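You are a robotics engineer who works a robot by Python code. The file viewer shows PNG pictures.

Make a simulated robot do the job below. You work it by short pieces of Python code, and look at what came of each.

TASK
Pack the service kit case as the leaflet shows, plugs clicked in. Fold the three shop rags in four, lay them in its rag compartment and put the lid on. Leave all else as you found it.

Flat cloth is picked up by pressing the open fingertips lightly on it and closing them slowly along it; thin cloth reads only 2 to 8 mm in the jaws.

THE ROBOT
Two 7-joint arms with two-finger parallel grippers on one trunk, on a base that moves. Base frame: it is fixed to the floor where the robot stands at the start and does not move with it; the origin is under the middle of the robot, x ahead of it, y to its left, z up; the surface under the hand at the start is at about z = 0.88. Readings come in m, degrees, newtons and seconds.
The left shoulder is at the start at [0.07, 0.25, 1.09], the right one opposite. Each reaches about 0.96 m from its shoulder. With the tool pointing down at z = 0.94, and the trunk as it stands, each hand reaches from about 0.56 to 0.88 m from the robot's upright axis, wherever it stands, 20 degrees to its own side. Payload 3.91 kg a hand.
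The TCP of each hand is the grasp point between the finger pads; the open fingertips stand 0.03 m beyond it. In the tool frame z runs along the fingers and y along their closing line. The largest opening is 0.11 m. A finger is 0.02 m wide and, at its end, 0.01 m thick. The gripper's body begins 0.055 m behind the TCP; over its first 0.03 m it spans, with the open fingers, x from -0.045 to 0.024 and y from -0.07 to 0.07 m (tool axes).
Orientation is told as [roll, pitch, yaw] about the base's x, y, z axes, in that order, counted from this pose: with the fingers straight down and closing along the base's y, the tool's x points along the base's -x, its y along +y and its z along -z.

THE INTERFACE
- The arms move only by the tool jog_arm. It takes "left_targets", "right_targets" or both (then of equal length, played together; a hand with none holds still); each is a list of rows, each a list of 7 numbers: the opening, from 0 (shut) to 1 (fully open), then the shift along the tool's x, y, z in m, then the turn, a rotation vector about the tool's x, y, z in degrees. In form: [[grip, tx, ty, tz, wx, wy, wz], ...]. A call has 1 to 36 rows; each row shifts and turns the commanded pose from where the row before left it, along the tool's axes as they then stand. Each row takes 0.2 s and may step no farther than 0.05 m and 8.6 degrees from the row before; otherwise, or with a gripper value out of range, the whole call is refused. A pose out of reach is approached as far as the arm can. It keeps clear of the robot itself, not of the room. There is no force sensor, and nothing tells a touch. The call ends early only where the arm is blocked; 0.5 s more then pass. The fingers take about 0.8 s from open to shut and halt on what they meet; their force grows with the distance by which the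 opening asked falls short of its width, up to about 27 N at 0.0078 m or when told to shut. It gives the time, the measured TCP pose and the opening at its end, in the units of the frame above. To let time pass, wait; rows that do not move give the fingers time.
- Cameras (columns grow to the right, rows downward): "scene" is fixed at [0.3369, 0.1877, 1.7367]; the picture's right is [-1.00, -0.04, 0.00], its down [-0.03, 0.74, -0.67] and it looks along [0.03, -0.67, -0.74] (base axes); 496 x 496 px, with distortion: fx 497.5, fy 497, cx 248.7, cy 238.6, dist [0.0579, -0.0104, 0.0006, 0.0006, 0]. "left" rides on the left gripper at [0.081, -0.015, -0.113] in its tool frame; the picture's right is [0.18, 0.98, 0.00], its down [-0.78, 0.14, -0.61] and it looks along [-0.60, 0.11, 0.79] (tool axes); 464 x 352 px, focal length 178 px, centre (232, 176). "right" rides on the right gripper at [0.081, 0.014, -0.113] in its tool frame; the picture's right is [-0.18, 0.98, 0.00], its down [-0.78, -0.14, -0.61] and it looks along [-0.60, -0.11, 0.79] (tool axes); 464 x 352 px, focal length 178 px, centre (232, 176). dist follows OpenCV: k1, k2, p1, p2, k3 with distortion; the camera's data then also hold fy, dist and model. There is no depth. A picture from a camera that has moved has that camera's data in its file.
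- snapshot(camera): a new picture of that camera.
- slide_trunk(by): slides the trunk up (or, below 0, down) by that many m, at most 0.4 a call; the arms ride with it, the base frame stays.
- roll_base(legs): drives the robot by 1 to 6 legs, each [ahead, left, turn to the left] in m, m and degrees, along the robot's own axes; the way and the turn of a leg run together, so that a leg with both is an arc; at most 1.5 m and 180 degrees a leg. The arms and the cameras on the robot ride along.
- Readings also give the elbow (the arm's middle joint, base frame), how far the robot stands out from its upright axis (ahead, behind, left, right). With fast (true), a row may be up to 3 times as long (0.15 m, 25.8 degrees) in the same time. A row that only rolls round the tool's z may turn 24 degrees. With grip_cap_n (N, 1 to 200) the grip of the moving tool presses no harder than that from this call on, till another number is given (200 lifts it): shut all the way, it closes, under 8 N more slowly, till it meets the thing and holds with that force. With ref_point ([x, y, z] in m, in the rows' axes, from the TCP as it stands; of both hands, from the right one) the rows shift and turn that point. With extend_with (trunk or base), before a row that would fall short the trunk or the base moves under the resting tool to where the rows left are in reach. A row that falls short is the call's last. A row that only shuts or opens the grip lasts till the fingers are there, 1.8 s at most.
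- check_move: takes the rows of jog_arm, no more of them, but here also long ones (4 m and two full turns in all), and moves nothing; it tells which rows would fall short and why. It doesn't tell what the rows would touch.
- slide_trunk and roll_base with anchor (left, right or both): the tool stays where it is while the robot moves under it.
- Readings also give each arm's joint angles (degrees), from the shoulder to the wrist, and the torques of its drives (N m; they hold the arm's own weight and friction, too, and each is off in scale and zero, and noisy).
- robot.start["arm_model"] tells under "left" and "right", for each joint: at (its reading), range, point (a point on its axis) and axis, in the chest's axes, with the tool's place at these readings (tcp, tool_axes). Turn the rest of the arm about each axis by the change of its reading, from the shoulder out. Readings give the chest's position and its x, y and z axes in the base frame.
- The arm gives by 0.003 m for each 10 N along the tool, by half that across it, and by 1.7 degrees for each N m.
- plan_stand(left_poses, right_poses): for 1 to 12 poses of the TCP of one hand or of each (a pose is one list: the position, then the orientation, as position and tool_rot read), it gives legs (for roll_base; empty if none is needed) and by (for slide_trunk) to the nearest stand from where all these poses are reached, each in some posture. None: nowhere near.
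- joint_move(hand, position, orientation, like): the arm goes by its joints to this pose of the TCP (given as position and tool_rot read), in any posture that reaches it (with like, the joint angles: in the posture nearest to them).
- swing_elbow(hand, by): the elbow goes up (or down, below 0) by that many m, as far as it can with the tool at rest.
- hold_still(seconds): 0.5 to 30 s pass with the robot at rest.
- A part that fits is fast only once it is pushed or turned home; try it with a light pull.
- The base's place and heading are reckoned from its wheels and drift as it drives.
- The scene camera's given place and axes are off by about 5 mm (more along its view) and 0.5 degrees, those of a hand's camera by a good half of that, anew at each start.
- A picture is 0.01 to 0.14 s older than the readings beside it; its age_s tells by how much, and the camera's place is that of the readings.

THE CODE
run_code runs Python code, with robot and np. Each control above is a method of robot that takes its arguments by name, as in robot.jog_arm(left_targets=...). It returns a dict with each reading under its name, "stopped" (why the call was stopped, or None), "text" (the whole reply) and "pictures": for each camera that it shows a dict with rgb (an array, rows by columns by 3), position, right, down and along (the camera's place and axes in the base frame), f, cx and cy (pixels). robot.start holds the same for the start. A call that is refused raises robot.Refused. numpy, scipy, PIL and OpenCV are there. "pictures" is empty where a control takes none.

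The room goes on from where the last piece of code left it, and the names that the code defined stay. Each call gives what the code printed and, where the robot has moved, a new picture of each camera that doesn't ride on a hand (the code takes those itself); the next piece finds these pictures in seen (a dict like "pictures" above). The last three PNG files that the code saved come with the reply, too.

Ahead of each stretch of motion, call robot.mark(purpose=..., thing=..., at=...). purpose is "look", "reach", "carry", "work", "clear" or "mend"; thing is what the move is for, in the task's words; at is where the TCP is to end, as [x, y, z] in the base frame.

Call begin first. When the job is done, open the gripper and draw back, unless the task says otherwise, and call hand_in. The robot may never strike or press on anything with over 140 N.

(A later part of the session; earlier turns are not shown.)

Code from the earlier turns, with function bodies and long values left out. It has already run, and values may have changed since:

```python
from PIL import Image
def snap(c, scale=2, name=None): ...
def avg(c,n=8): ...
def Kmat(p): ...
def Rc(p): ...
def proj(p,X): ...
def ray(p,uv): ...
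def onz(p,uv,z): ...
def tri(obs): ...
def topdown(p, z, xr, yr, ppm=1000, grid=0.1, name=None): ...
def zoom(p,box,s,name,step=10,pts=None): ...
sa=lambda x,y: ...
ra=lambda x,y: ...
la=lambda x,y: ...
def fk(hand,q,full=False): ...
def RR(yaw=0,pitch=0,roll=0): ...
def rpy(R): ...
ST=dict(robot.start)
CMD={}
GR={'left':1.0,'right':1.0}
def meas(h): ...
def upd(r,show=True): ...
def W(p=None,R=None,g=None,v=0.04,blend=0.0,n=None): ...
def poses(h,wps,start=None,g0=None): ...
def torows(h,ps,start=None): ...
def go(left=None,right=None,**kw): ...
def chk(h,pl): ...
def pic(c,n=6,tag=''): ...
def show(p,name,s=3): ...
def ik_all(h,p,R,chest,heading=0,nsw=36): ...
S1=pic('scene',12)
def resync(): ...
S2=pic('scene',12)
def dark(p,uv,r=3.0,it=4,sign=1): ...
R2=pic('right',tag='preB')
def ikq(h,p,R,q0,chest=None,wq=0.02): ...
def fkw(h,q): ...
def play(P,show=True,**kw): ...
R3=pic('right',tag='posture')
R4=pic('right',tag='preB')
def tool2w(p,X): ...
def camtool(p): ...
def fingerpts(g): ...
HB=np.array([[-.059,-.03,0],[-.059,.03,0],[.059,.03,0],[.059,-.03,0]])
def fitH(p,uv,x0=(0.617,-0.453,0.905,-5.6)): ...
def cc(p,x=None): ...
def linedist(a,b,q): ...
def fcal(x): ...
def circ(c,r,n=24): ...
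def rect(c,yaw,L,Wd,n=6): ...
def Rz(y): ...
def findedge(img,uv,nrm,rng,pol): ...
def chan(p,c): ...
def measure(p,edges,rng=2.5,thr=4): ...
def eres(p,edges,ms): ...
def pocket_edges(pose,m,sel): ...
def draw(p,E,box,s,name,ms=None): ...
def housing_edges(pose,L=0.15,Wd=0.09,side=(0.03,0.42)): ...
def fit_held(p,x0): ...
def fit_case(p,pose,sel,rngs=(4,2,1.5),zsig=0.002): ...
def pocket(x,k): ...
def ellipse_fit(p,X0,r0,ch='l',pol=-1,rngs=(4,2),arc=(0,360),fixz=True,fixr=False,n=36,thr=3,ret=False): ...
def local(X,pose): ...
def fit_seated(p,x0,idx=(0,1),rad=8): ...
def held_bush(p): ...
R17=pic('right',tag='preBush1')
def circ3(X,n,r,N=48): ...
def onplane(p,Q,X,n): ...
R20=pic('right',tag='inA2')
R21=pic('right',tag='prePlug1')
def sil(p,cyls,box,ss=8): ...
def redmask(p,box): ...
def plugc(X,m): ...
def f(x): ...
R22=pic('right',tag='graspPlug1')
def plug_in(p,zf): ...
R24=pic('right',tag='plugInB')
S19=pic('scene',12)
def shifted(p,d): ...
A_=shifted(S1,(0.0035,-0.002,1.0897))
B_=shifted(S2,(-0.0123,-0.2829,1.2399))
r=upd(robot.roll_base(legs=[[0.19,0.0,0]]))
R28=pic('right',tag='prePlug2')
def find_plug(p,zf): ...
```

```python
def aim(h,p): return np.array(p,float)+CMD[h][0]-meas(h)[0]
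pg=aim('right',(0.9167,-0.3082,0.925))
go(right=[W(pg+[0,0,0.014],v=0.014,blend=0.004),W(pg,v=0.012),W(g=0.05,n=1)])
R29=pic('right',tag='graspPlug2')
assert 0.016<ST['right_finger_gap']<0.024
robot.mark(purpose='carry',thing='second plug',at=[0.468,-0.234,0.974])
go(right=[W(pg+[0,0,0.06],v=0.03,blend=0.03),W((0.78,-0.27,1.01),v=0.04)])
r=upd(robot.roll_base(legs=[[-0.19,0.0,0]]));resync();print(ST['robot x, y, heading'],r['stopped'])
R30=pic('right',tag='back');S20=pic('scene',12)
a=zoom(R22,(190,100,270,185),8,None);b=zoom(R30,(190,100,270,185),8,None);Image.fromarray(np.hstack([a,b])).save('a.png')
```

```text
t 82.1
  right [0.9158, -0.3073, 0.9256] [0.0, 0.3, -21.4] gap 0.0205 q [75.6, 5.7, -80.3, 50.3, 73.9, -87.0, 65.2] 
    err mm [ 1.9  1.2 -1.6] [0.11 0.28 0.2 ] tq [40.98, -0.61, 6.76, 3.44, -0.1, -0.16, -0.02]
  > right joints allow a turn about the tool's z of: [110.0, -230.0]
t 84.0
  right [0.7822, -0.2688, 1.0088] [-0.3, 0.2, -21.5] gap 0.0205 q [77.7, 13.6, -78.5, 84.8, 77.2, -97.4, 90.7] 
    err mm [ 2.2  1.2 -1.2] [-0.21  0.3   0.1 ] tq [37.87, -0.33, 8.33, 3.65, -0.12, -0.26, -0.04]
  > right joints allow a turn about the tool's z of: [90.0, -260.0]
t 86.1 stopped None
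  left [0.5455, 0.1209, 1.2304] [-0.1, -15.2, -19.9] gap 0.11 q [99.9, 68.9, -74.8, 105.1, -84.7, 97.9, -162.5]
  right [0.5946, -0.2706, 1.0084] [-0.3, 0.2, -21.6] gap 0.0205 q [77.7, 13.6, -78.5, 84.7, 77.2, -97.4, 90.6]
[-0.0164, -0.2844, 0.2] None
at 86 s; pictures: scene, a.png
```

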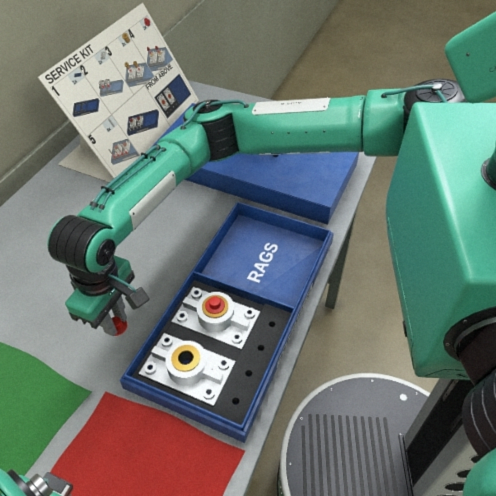

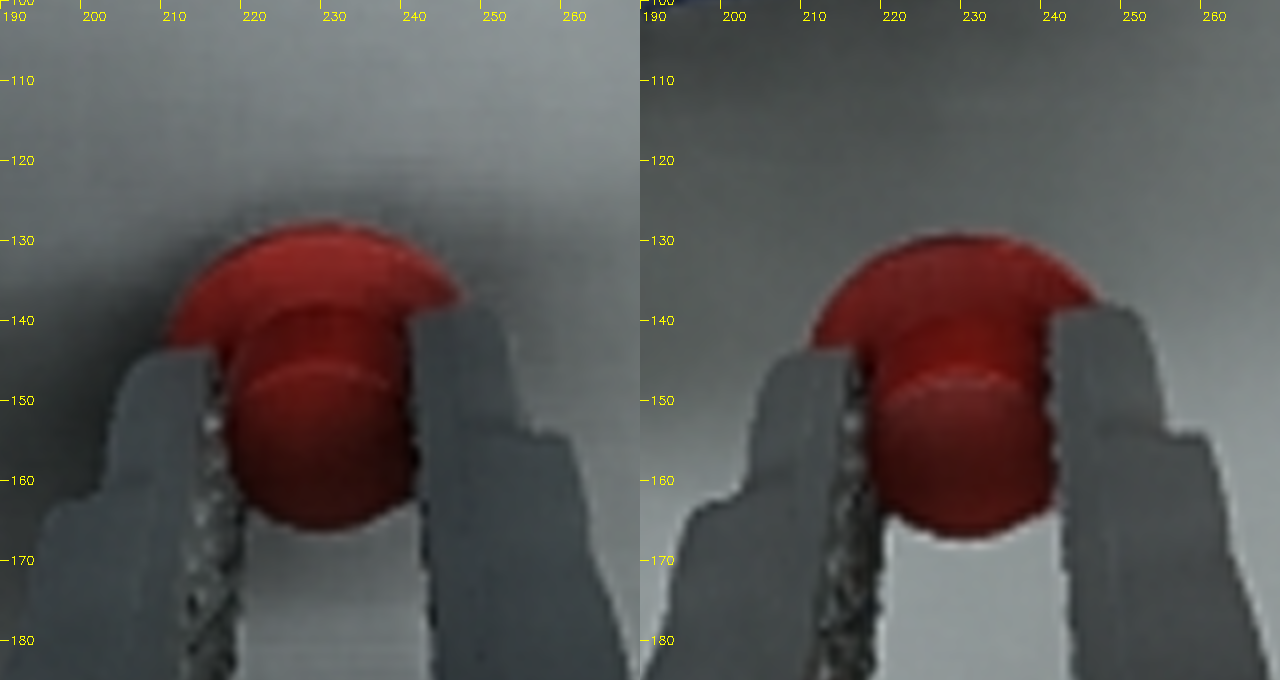

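```python
go(right=[W((0.469,-0.2345,1.005),RR(-21.8),v=0.035,blend=0.012),W((0.469,-0.2345,0.99),v=0.01)])
R31=pic('right',tag='plugOverA');S21=pic('scene',12)
t=R31['tool'][0];fl,kn=plug_in(R31,t[2]-0.0325);print('held',fl,kn,t)
x20=fit_seated(R20,(0.4688,-0.2341,0.9115,-21.5));c=cc(R20)
bo=ellipse_fit(c,x20[:3]+[0,0,0.0275],0.0135,'r',-1,rngs=(2.5,1.5));print('R20',x20,ellipse_fit(c,x20[:3]+[0,0,0.0275],0.025,'rb',1,rngs=(2.5,1.5),arc=(70,250),fixr=True),bo)
xa=np.array([0.4688,-0.2341,0.9115,-21.5])
for k in range(2): xa=fit_seated(R31,xa)
print('housing',xa,'bore at',xa[:3]+bo[:3]-x20[:3])
print('bush',ellipse_fit(cc(R31),xa[:3]+[0,0,0.0275],0.025,'rb',1,rngs=(2.5,1.5),arc=(70,250),fixr=True))
zoom(R31,(140,20,320,200),6,'a.png',pts=proj(cc(R31),HB@Rz(xa[3]).T+xa[:3]));zoom(S21,(140,310,240,400),10,'c.png')
```

```text
t 87.7
  right [0.4689, -0.2347, 0.9901] [-0.1, 0.0, -21.7] gap 0.0205 q [73.4, 12.7, -80.7, 103.6, 75.3, -99.0, 110.0] 
    err mm [-0.1 -0.2  0.1] [-0.09  0.04  0.1 ] tq [31.95, -0.98, 8.94, 3.18, -0.09, 0.09, 0.04]
  > right joints allow a turn about the tool's z of: [70.0, -280.0]
held [ 0.4682 -0.2336  0.9576  0.0187] [ 0.4685 -0.2344  0.9711  0.0105] [ 0.4689 -0.2347  0.9901]
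R20 [  0.4687  -0.234    0.9115 -21.4145] [ 0.4671 -0.2336  0.939   0.025 ] [ 0.4684 -0.2344  0.939   0.0137]
housing [  0.4695  -0.2344   0.9109 -21.3249] bore at [ 0.4692 -0.2348  0.9384]
bush [ 0.4682 -0.2342  0.9384  0.025 ]
at 88 s; pictures: scene, a.png, c.png
```

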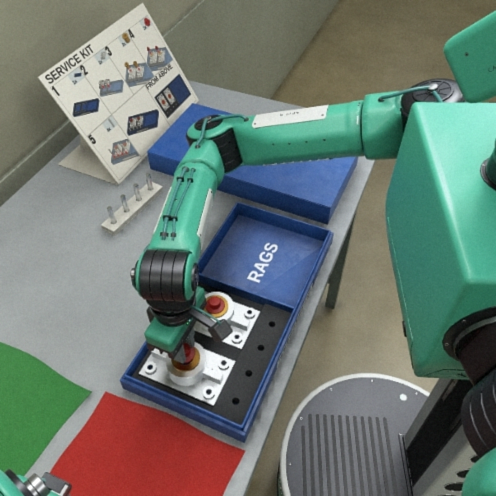

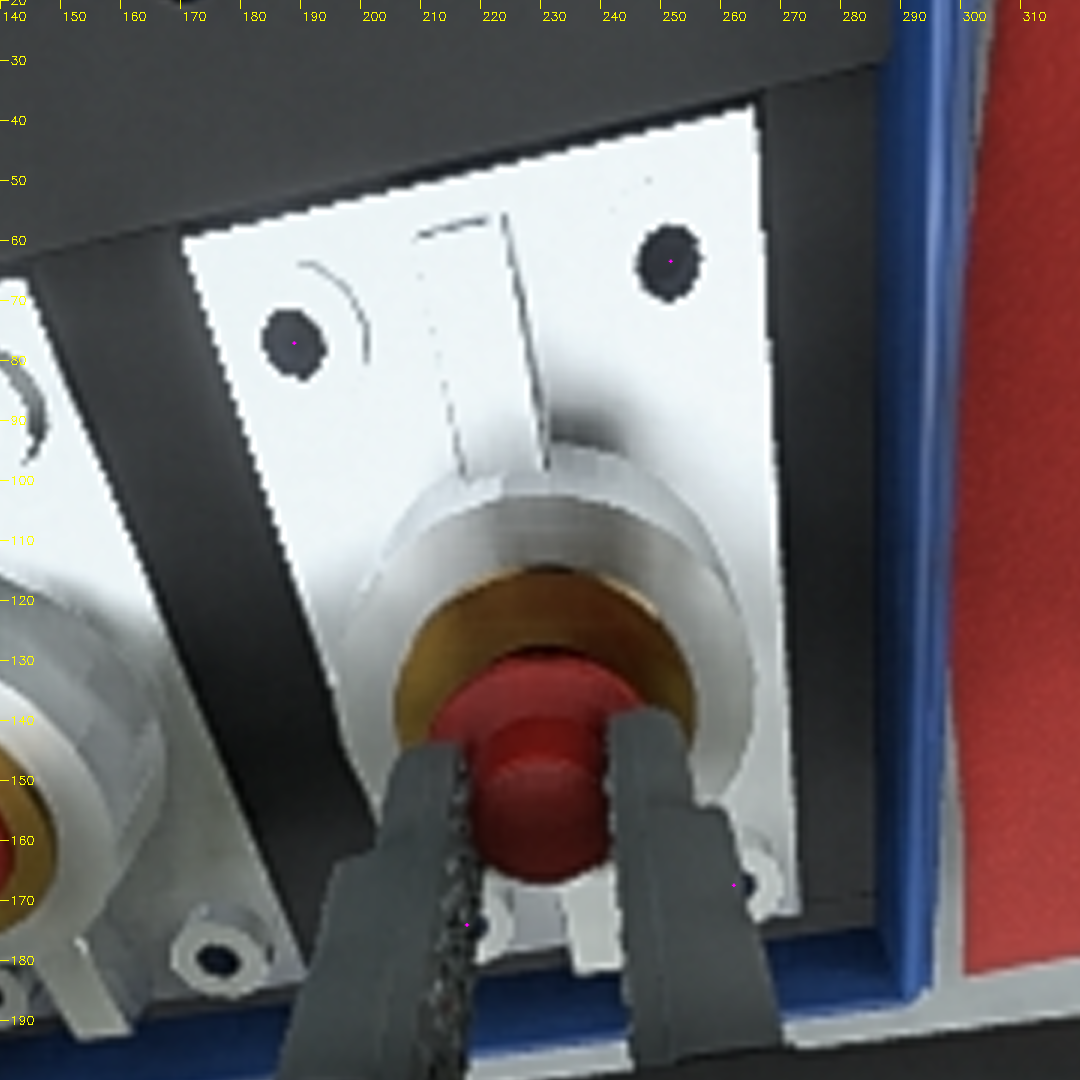

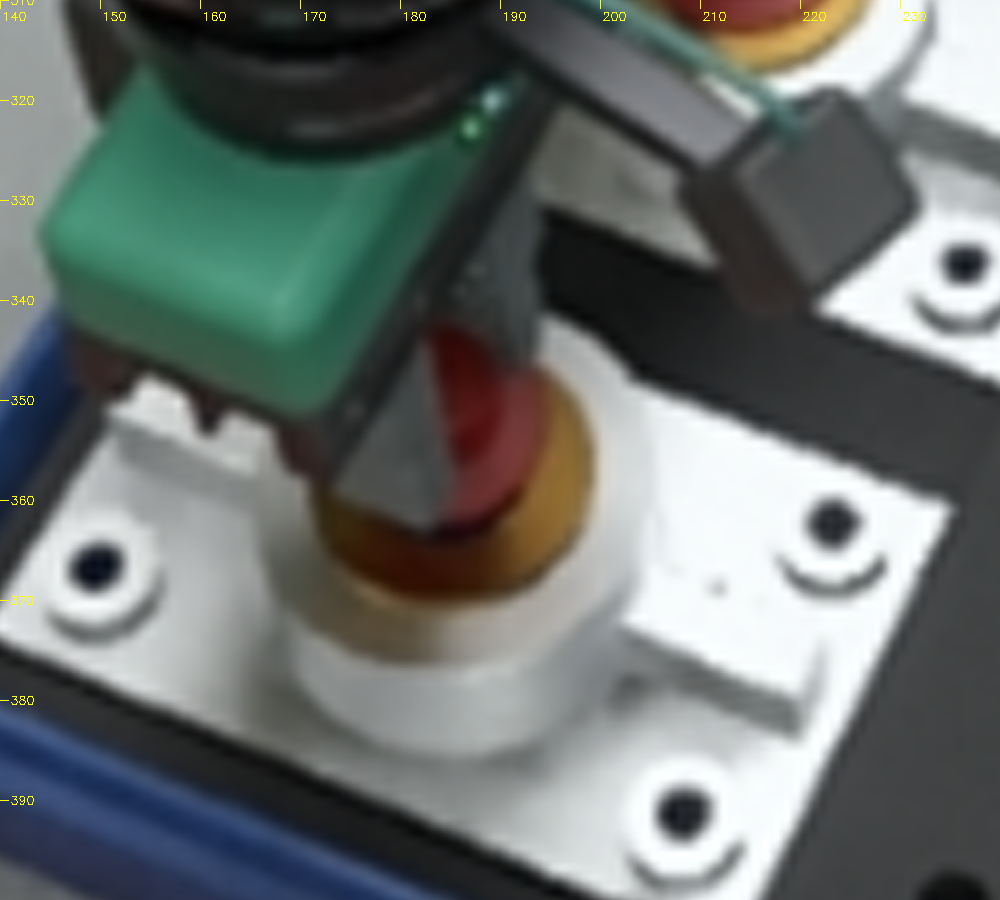

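```python
go(right=[W((0.4693,-0.2350,0.985),v=0.005),W((0.4693,-0.2350,0.9755),v=0.004)])
R32=pic('right',tag='plugInA')
a=zoom(R24,(190,100,270,185),8,None);b=zoom(R32,(190,100,270,185),8,None);Image.fromarray(np.hstack([a,b])).save('a.png')
```

```text
t 89.0
  right [0.4686, -0.2352, 0.9759] [0.0, 0.1, -21.7] gap 0.0205 q [72.3, 13.0, -81.6, 103.4, 74.0, -97.8, 109.5] 
    err mm [-0.7 -0.2  0.4] [0.04 0.09 0.1 ] tq [31.47, -0.34, 8.66, 3.09, -0.12, -0.33, 0.07]
  > right joints allow a turn about the tool's z of: [70.0, -280.0]
at 89 s; pictures: scene, a.png
```

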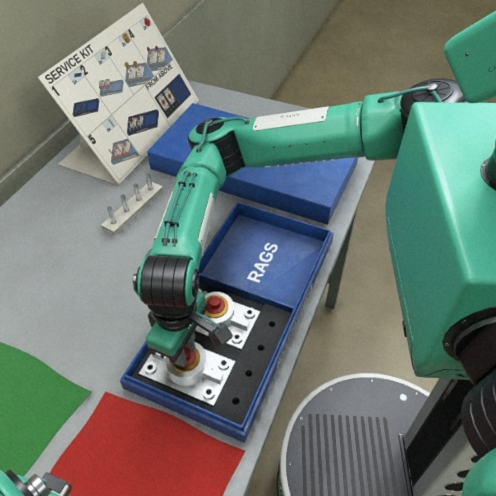

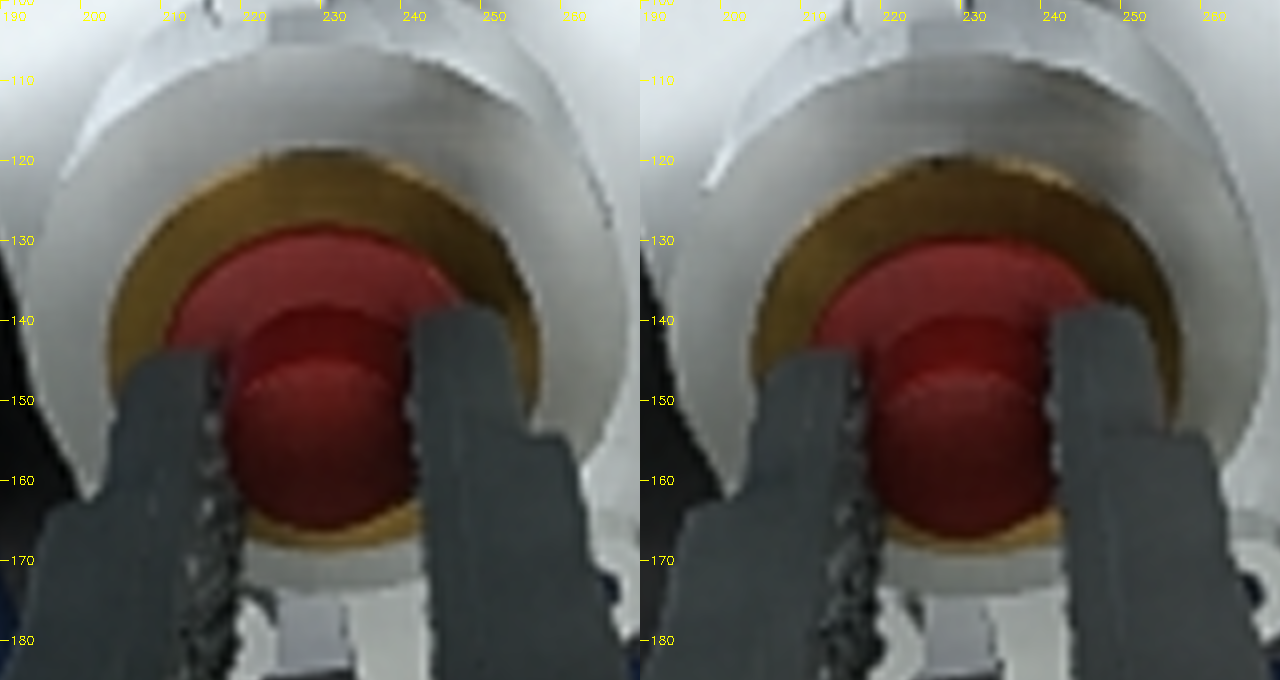

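```python
robot.mark(purpose='work',thing='second plug (press until it clicks)',at=[0.4693,-0.235,0.963])
go(right=[W((0.4693,-0.2350,0.963),v=0.003)])
R33=pic('right',tag='plugPressA')
robot.mark(purpose='work',thing='second plug (light pull to check it)',at=[0.4693,-0.235,0.981])
go(right=[W((0.4693,-0.2350,0.975),v=0.006),W((0.4693,-0.2350,0.981),v=0.003)])
R34=pic('right',tag='plugPullA')
a=zoom(R33,(190,100,270,185),8,None);b=zoom(R34,(190,100,270,185),8,None);Image.fromarray(np.hstack([a,b])).save('a.png')
```

```text
t 90.5
  right [0.4686, -0.2351, 0.9741] [0.2, -0.2, -21.6] gap 0.0205 q [72.0, 12.9, -81.6, 103.0, 73.4, -97.6, 109.2] 
    err mm [-0.7 -0.1 11.1] [ 0.11 -0.26  0.2 ] tq [18.73, 0.21, 1.61, 0.06, -0.31, 0.53, 0.02]
  > right joints allow a turn about the tool's z of: [70.0, -280.0]
t 91.6
  right [0.469, -0.2349, 0.9808] [-0.1, 0.1, -21.7] gap 0.0205 q [72.5, 12.9, -81.0, 103.4, 74.3, -98.5, 109.6] 
    err mm [-0.3  0.1 -0.2] [-0.06  0.13  0.1 ] tq [34.19, -1.7, 9.29, 2.71, -0.27, -0.47, 0.03]
  > right joints allow a turn about the tool's z of: [70.0, -280.0]
at 92 s; pictures: scene, a.png
```

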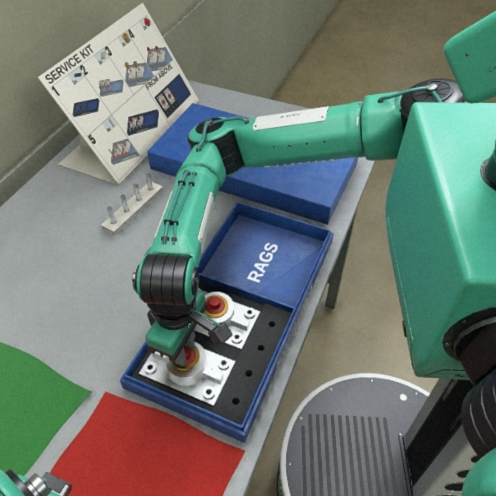

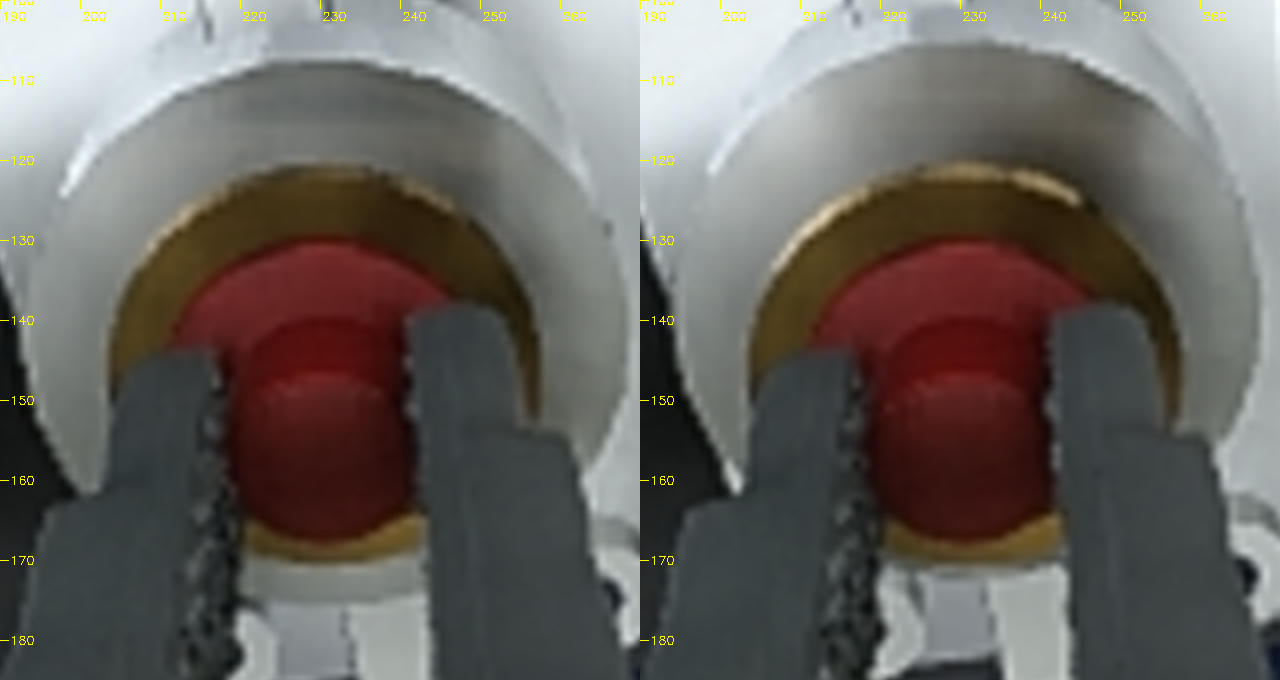

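```python
go(right=[W((0.4693,-0.2350,0.973),v=0.004)])
c4,c17,c2,c3=cc(R4),cc(R17),cc(R2),cc(R3)
print('pin1 top',tri([(c17,(52.3,155.3)),(S2,(109.3,208))]),'base',tri([(c17,(85,134.7)),(S2,(113,221))]))
print('pin2 top',tri([(c17,(6,156)),(c4,(109,203.5)),(S2,(122.5,196))]),'base',tri([(c17,(47.5,136.7)),(c4,(125,183.7)),(S2,(126,209.5))]))
print('pin2 top',tri([(c17,(6,156)),(c4,(109,203.5))]),'base',tri([(c17,(47.5,136.7)),(c4,(125,183.7))]))
print('pin3 top',tri([(c4,(72,199.3)),(S2,(135.5,185))]),'base',tri([(c4,(94,178)),(S2,(138.3,198.5))]))
print('pin4 top',tri([(c4,(33,192)),(S2,(147.8,174))]),'base',tri([(c4,(61,172.5)),(S2,(150,188))]))
zoom(R4,(20,145,150,215),10,'a.png');zoom(R17,(0,105,130,175),10,'b.png')
```

```text
t 92.5
  right [0.469, -0.2348, 0.9742] [0.0, 0.0, -21.7] gap 0.0205 q [71.9, 12.9, -81.4, 103.2, 73.5, -97.9, 109.4] 
    err mm [-0.3  0.2  1.2] [0.  0.  0.1] tq [32.05, -0.43, 8.16, 3.86, -0.22, -0.05, 0.01]
  > right joints allow a turn about the tool's z of: [70.0, -280.0]
pin1 top (array([ 0.6894, -0.606 ,  0.9376]), [0.0006, 0.0006]) base (array([ 0.6901, -0.6055,  0.8926]), [0.0025, 0.0025])
pin2 top (array([ 0.6666, -0.6417,  0.9402]), [0.0005, 0.0019, 0.0022]) base (array([ 0.6682, -0.6423,  0.8948]), [0.0015, 0.0016, 0.0029])
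pin2 top (array([ 0.6663, -0.6396,  0.9403]), [0.0007, 0.0007]) base (array([ 0.6685, -0.6399,  0.8951]), [0.0002, 0.0002])
pin3 top (array([ 0.6469, -0.6862,  0.9372]), [0.0012, 0.0012]) base (array([ 0.6512, -0.695 ,  0.8833]), [0.002, 0.002])
pin4 top (array([ 0.6268, -0.737 ,  0.9294]), [0.0001, 0.0001]) base (array([ 0.6311, -0.7441,  0.8764]), [0.0005, 0.0005])
at 92 s; pictures: scene, a.png, b.png
```

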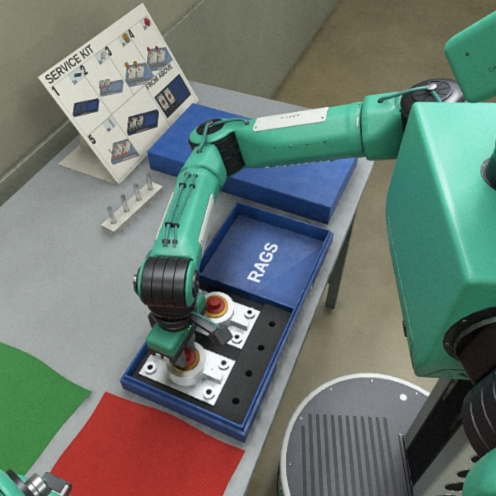

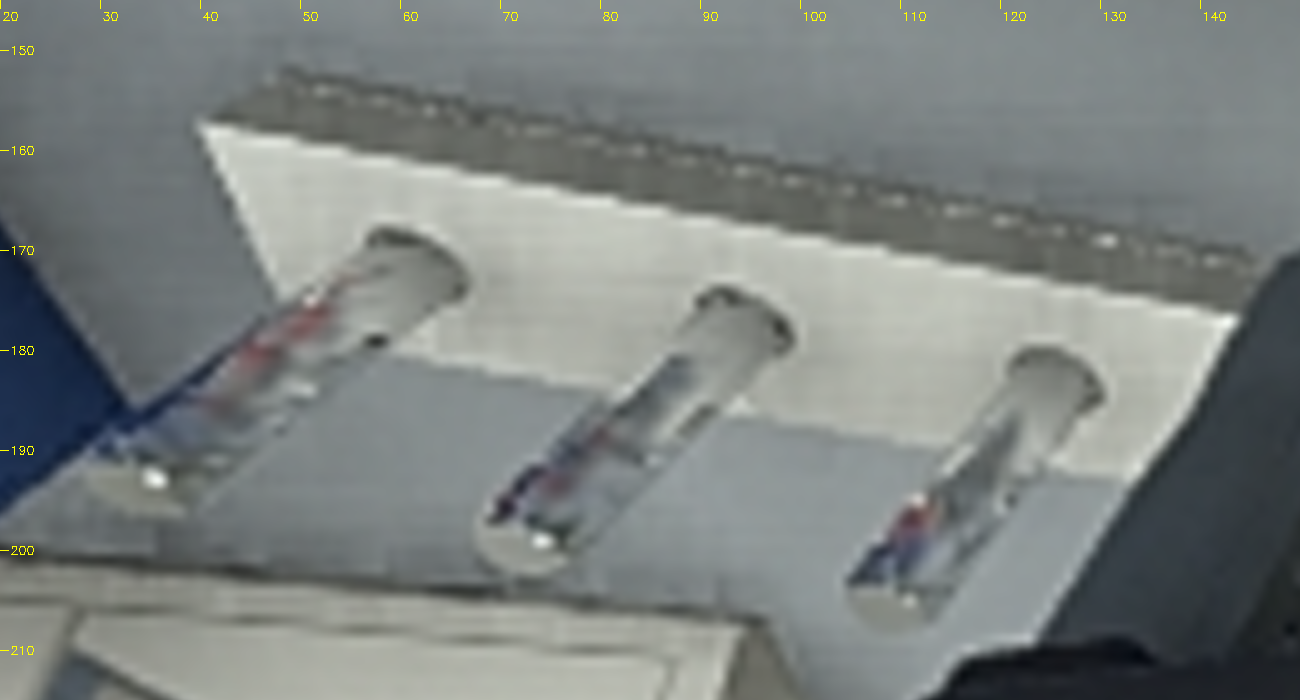

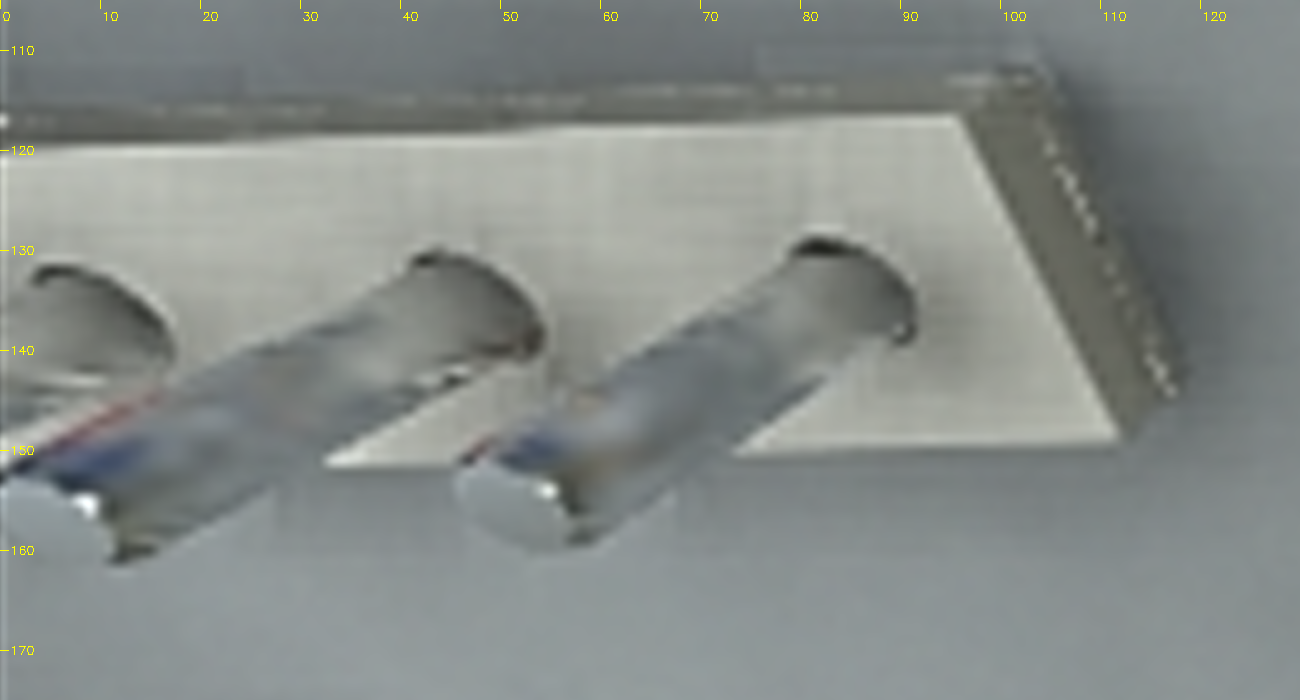

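```python
robot.mark(purpose='clear',thing='second plug',at=[0.4693,-0.235,1.01])
go(right=[W((0.4693,-0.2350,0.976),g=0.3,n=2)],show=False)
robot.mark(purpose='reach',thing='pin 1',at=[0.690,-0.603,0.951])
go(right=[W((0.4693,-0.2350,1.015),g=0.3,v=0.03,blend=0.02),W((0.690,-0.603,1.005),RR(-21.7),0.3,v=0.045,blend=0.015),W((0.690,-0.603,0.982),v=0.02)])
R35=pic('right',tag='prePin1');S22=pic('scene',12)
show(R35,'a.png');zoom(R35,(180,100,280,180),14,'b.png');zoom(S22,(110,250,320,440),6,'c.png')
```

```text
t 96.2
  right [0.6896, -0.6034, 0.9828] [0.1, -0.2, -21.6] gap 0.0325 q [75.1, 41.3, -74.3, 74.9, 77.6, -92.2, 53.3] 
    err mm [-0.4 -0.4  0.8] [ 0.02 -0.22  0.1 ] tq [35.63, 4.24, 8.19, 3.47, -0.11, 0.07, 0.06]
  > right joints allow a turn about the tool's z of: [120.0, -220.0]
at 96 s; pictures: scene, a.png, b.png, c.png
```

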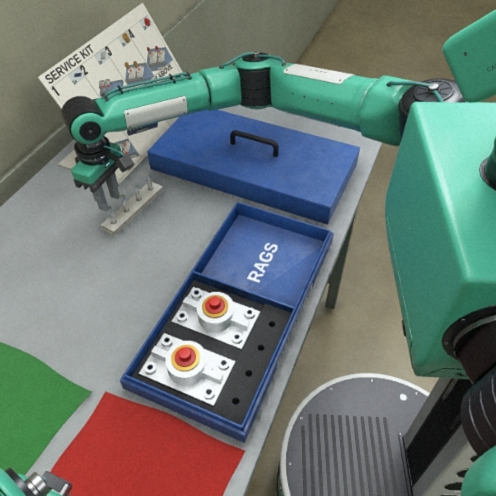

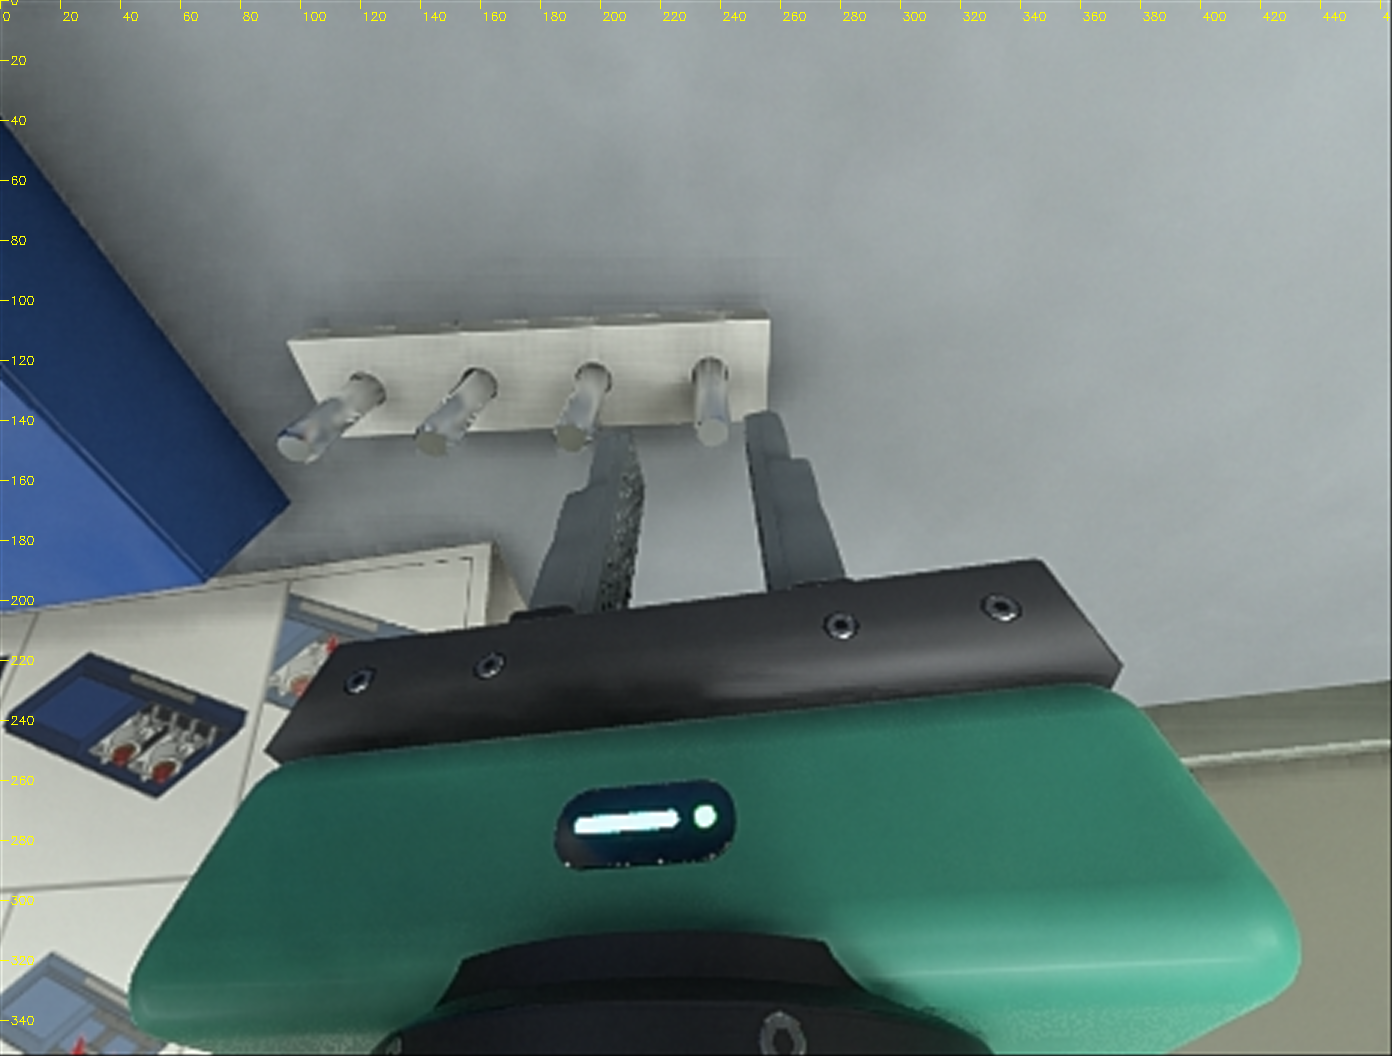

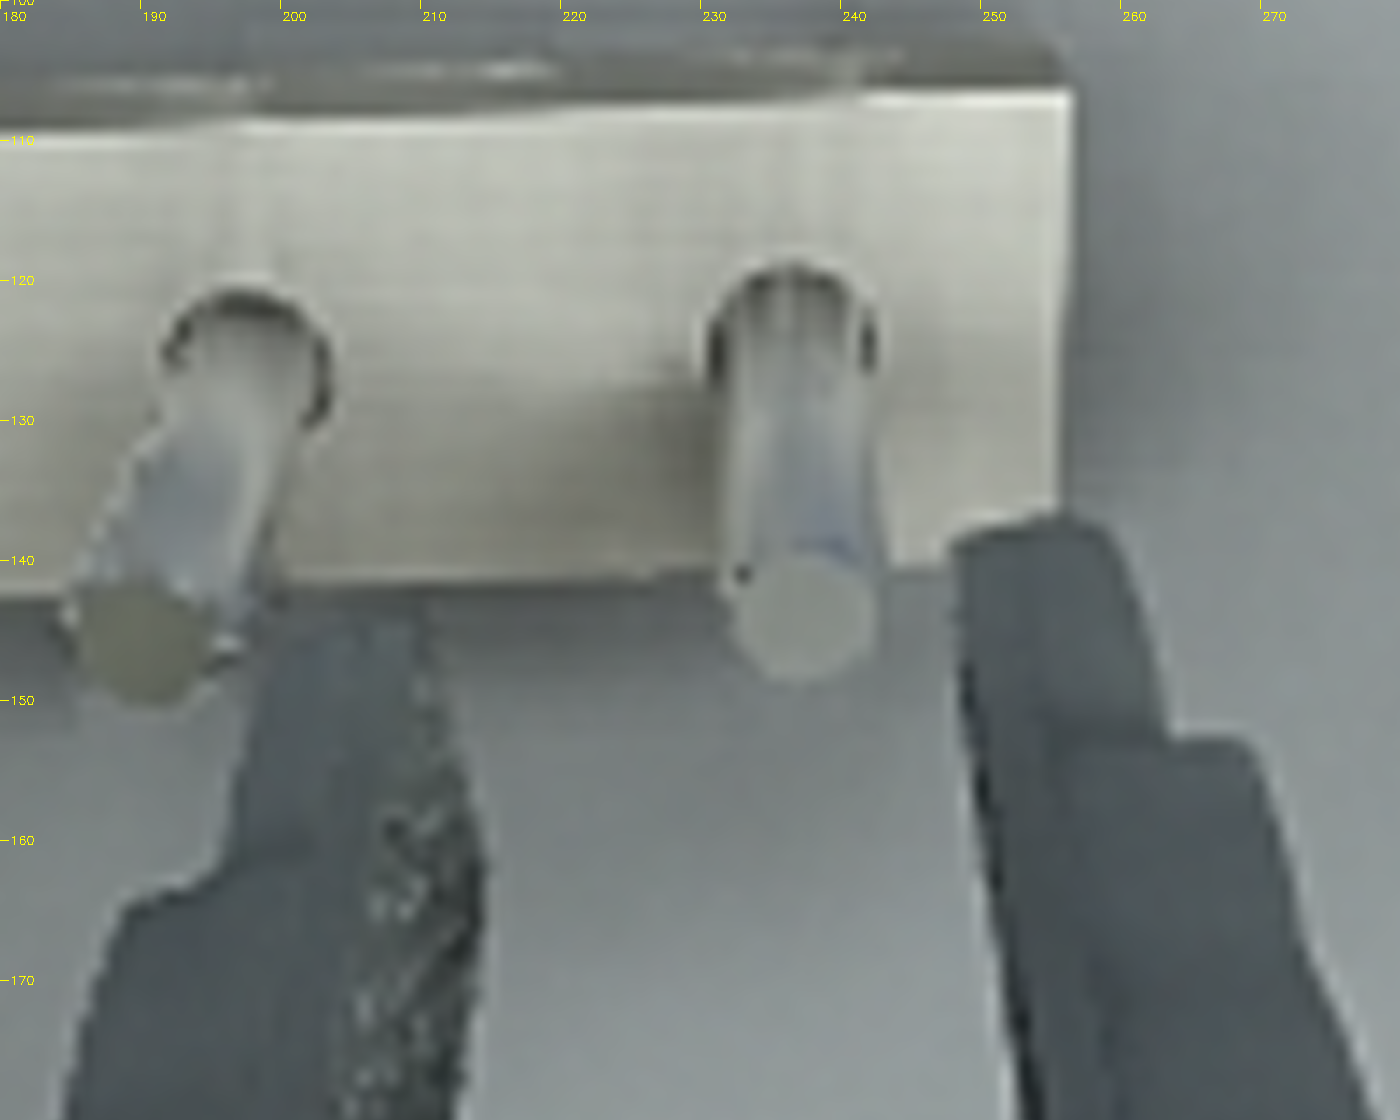

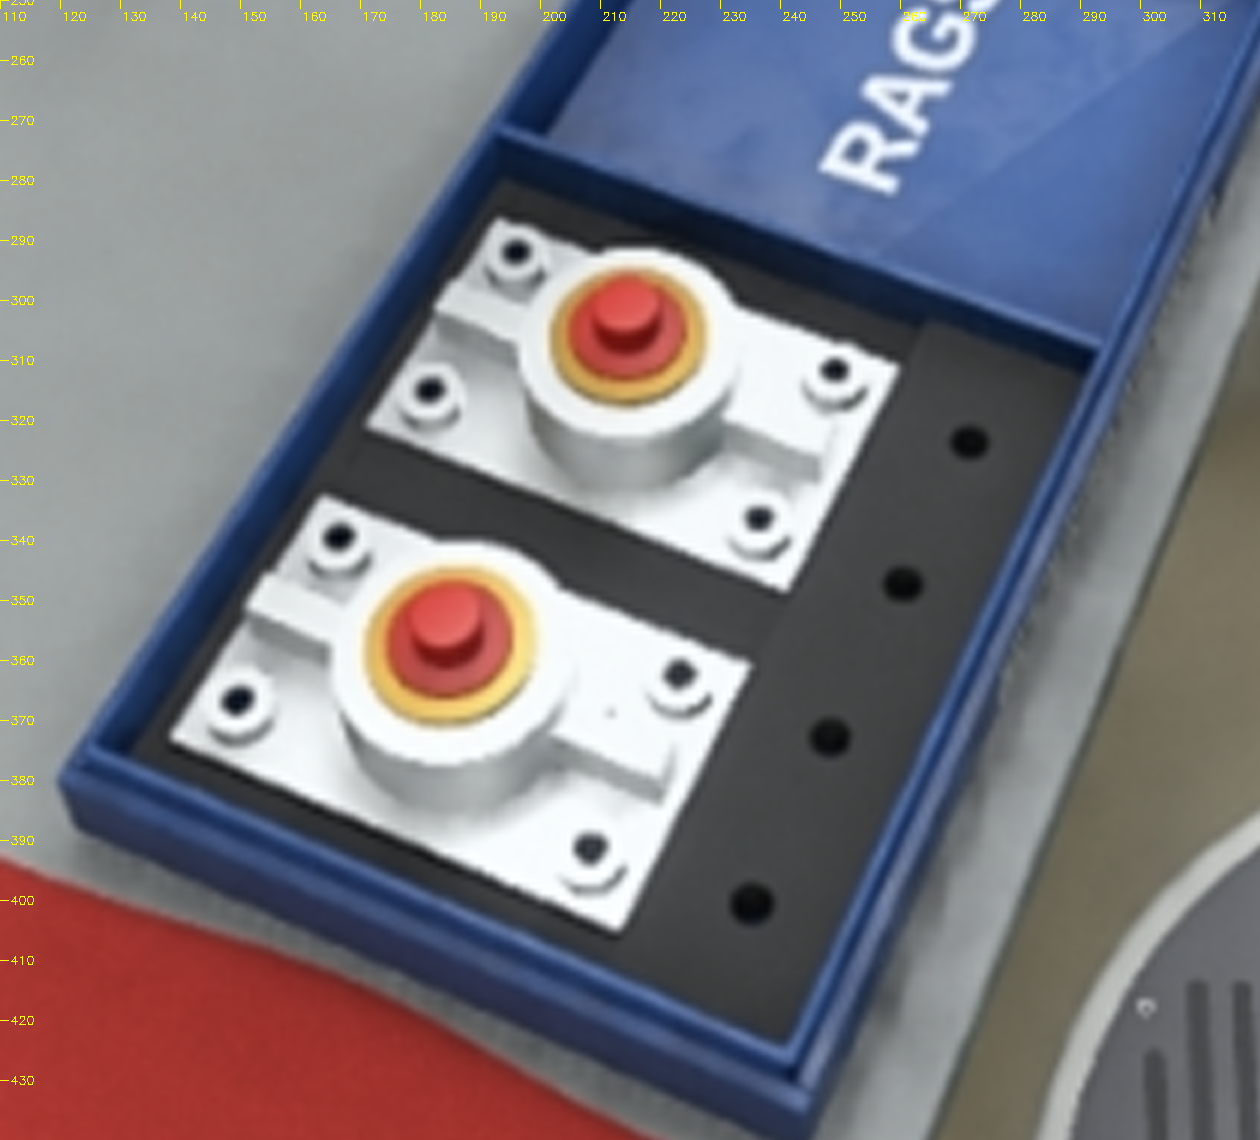

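```python
c=cc(R35)
pb=[(236.6,124.5),(197.5,126.3),(160,128.3),(122.5,130)];pt=[(237.3,143.8),(190.4,145.8),(144,147.3),(98,148.7)]
print(tri([(c,pb[0]),(c17,(85,134.7))]),tri([(c,pt[0]),(c17,(52,155))]))
print(tri([(c,pb[1]),(c17,(47.5,136.7)),(c4,(125,183.7))]),tri([(c,pt[1]),(c17,(5,156.5)),(c4,(109,204.5))]))
print(onz(c,np.array(pb),0.894));print(onz(c,np.array(pt),0.939))
print([ellipse_fit(c,X,0.0062,'l',-1,rngs=(2,1.2),arc=(60,260),n=20) for X in onz(c,np.array(pb),0.894)])
```

```text
(array([ 0.6905, -0.5959,  0.8987]), [0.0001, 0.0001]) (array([ 0.69  , -0.596 ,  0.9448]), [0.0005, 0.0005])
(array([ 0.6684, -0.6369,  0.8972]), [0.0013, 0.0005, 0.0016]) (array([ 0.6672, -0.6363,  0.9435]), [0.0022, 0.0006, 0.002])
[[ 0.6922 -0.5968  0.894 ]
 [ 0.6699 -0.637   0.894 ]
 [ 0.6484 -0.6763  0.894 ]
 [ 0.6264 -0.7157  0.894 ]]
[[ 0.6933 -0.5978  0.939 ]
 [ 0.6709 -0.638   0.939 ]
 [ 0.648  -0.6779  0.939 ]
 [ 0.625  -0.7179  0.939 ]]
[array([ 0.6928, -0.5972,  0.894 ,  0.0072]), array([ 0.6704, -0.6369,  0.894 ,  0.0072]), array([ 0.6482, -0.6763,  0.894 ,  0.0071]), array([ 0.6259, -0.7156,  0.894 ,  0.0068])]
at 96 s; pictures: none, as the robot has not moved
```

```python
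pg=aim('right',(0.6918,-0.5968,0.952))
go(right=[W(pg+[0,0,0.022],v=0.012,blend=0.004),W(pg,g=0.27,v=0.012)])
R36=pic('right',tag='atPin1')
go(right=[W(g=0.0,n=1)])
R37=pic('right',tag='graspPin1')
a=zoom(R36,(205,110,255,180),13,None);b=zoom(R37,(205,110,255,180),13,None);Image.fromarray(np.hstack([a,b])).save('a.png')
assert 0.008<ST['right_finger_gap']<0.014
robot.mark(purpose='carry',thing='pin 1',at=[0.379,-0.172,0.958])
go(right=[W(pg+[0,0,0.025],v=0.012),W(pg+[0,0,0.095],v=0.035,blend=0.03),W((0.379,-0.172,1.047),RR(-21.8),v=0.045,blend=0.02),W((0.379,-0.172,0.992),v=0.02)])
R38=pic('right',tag='pinOver1');S23=pic('scene',12)
zoom(R38,(130,80,300,200),8,'b.png');zoom(S23,(200,360,270,430),14,'c.png')
```

```text
t 97.1
  right [0.6921, -0.5976, 0.9515] [0.0, 0.0, -21.5] gap 0.0295 q [73.5, 40.0, -76.0, 73.2, 76.9, -89.2, 53.1] 
    err mm [-0.1 -1.2  0.3] [0.  0.  0.2] tq [36.3, 3.79, 7.99, 3.11, -0.12, -0.08, -0.05]
  > right joints allow a turn about the tool's z of: [120.0, -220.0]
t 97.7
  right [0.6917, -0.5968, 0.9519] [-0.1, 0.0, -21.5] gap 0.0109 q [73.5, 40.0, -76.0, 73.3, 76.9, -89.3, 53.2] 
    err mm [-0.5 -0.4  0.7] [-0.09  0.04  0.2 ] tq [36.38, 2.02, 8.65, 2.9, -0.1, -0.26, -0.03]
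  > right joints allow a turn about the tool's z of: [120.0, -220.0]
t 102.2
  right [0.3791, -0.1717, 0.9924] [0.0, 0.0, -21.6] gap 0.0109 q [79.9, 3.4, -89.3, 108.6, 80.2, -93.2, 126.4] 
    err mm [0.1 0.3 0.4] [0.  0.  0.2] tq [29.91, -1.96, 9.11, 1.85, -0.12, 0.09, 0.0]
  > right joints allow a turn about the tool's z of: [50.0, -300.0]
at 102 s; pictures: scene, a.png, b.png, c.png
```

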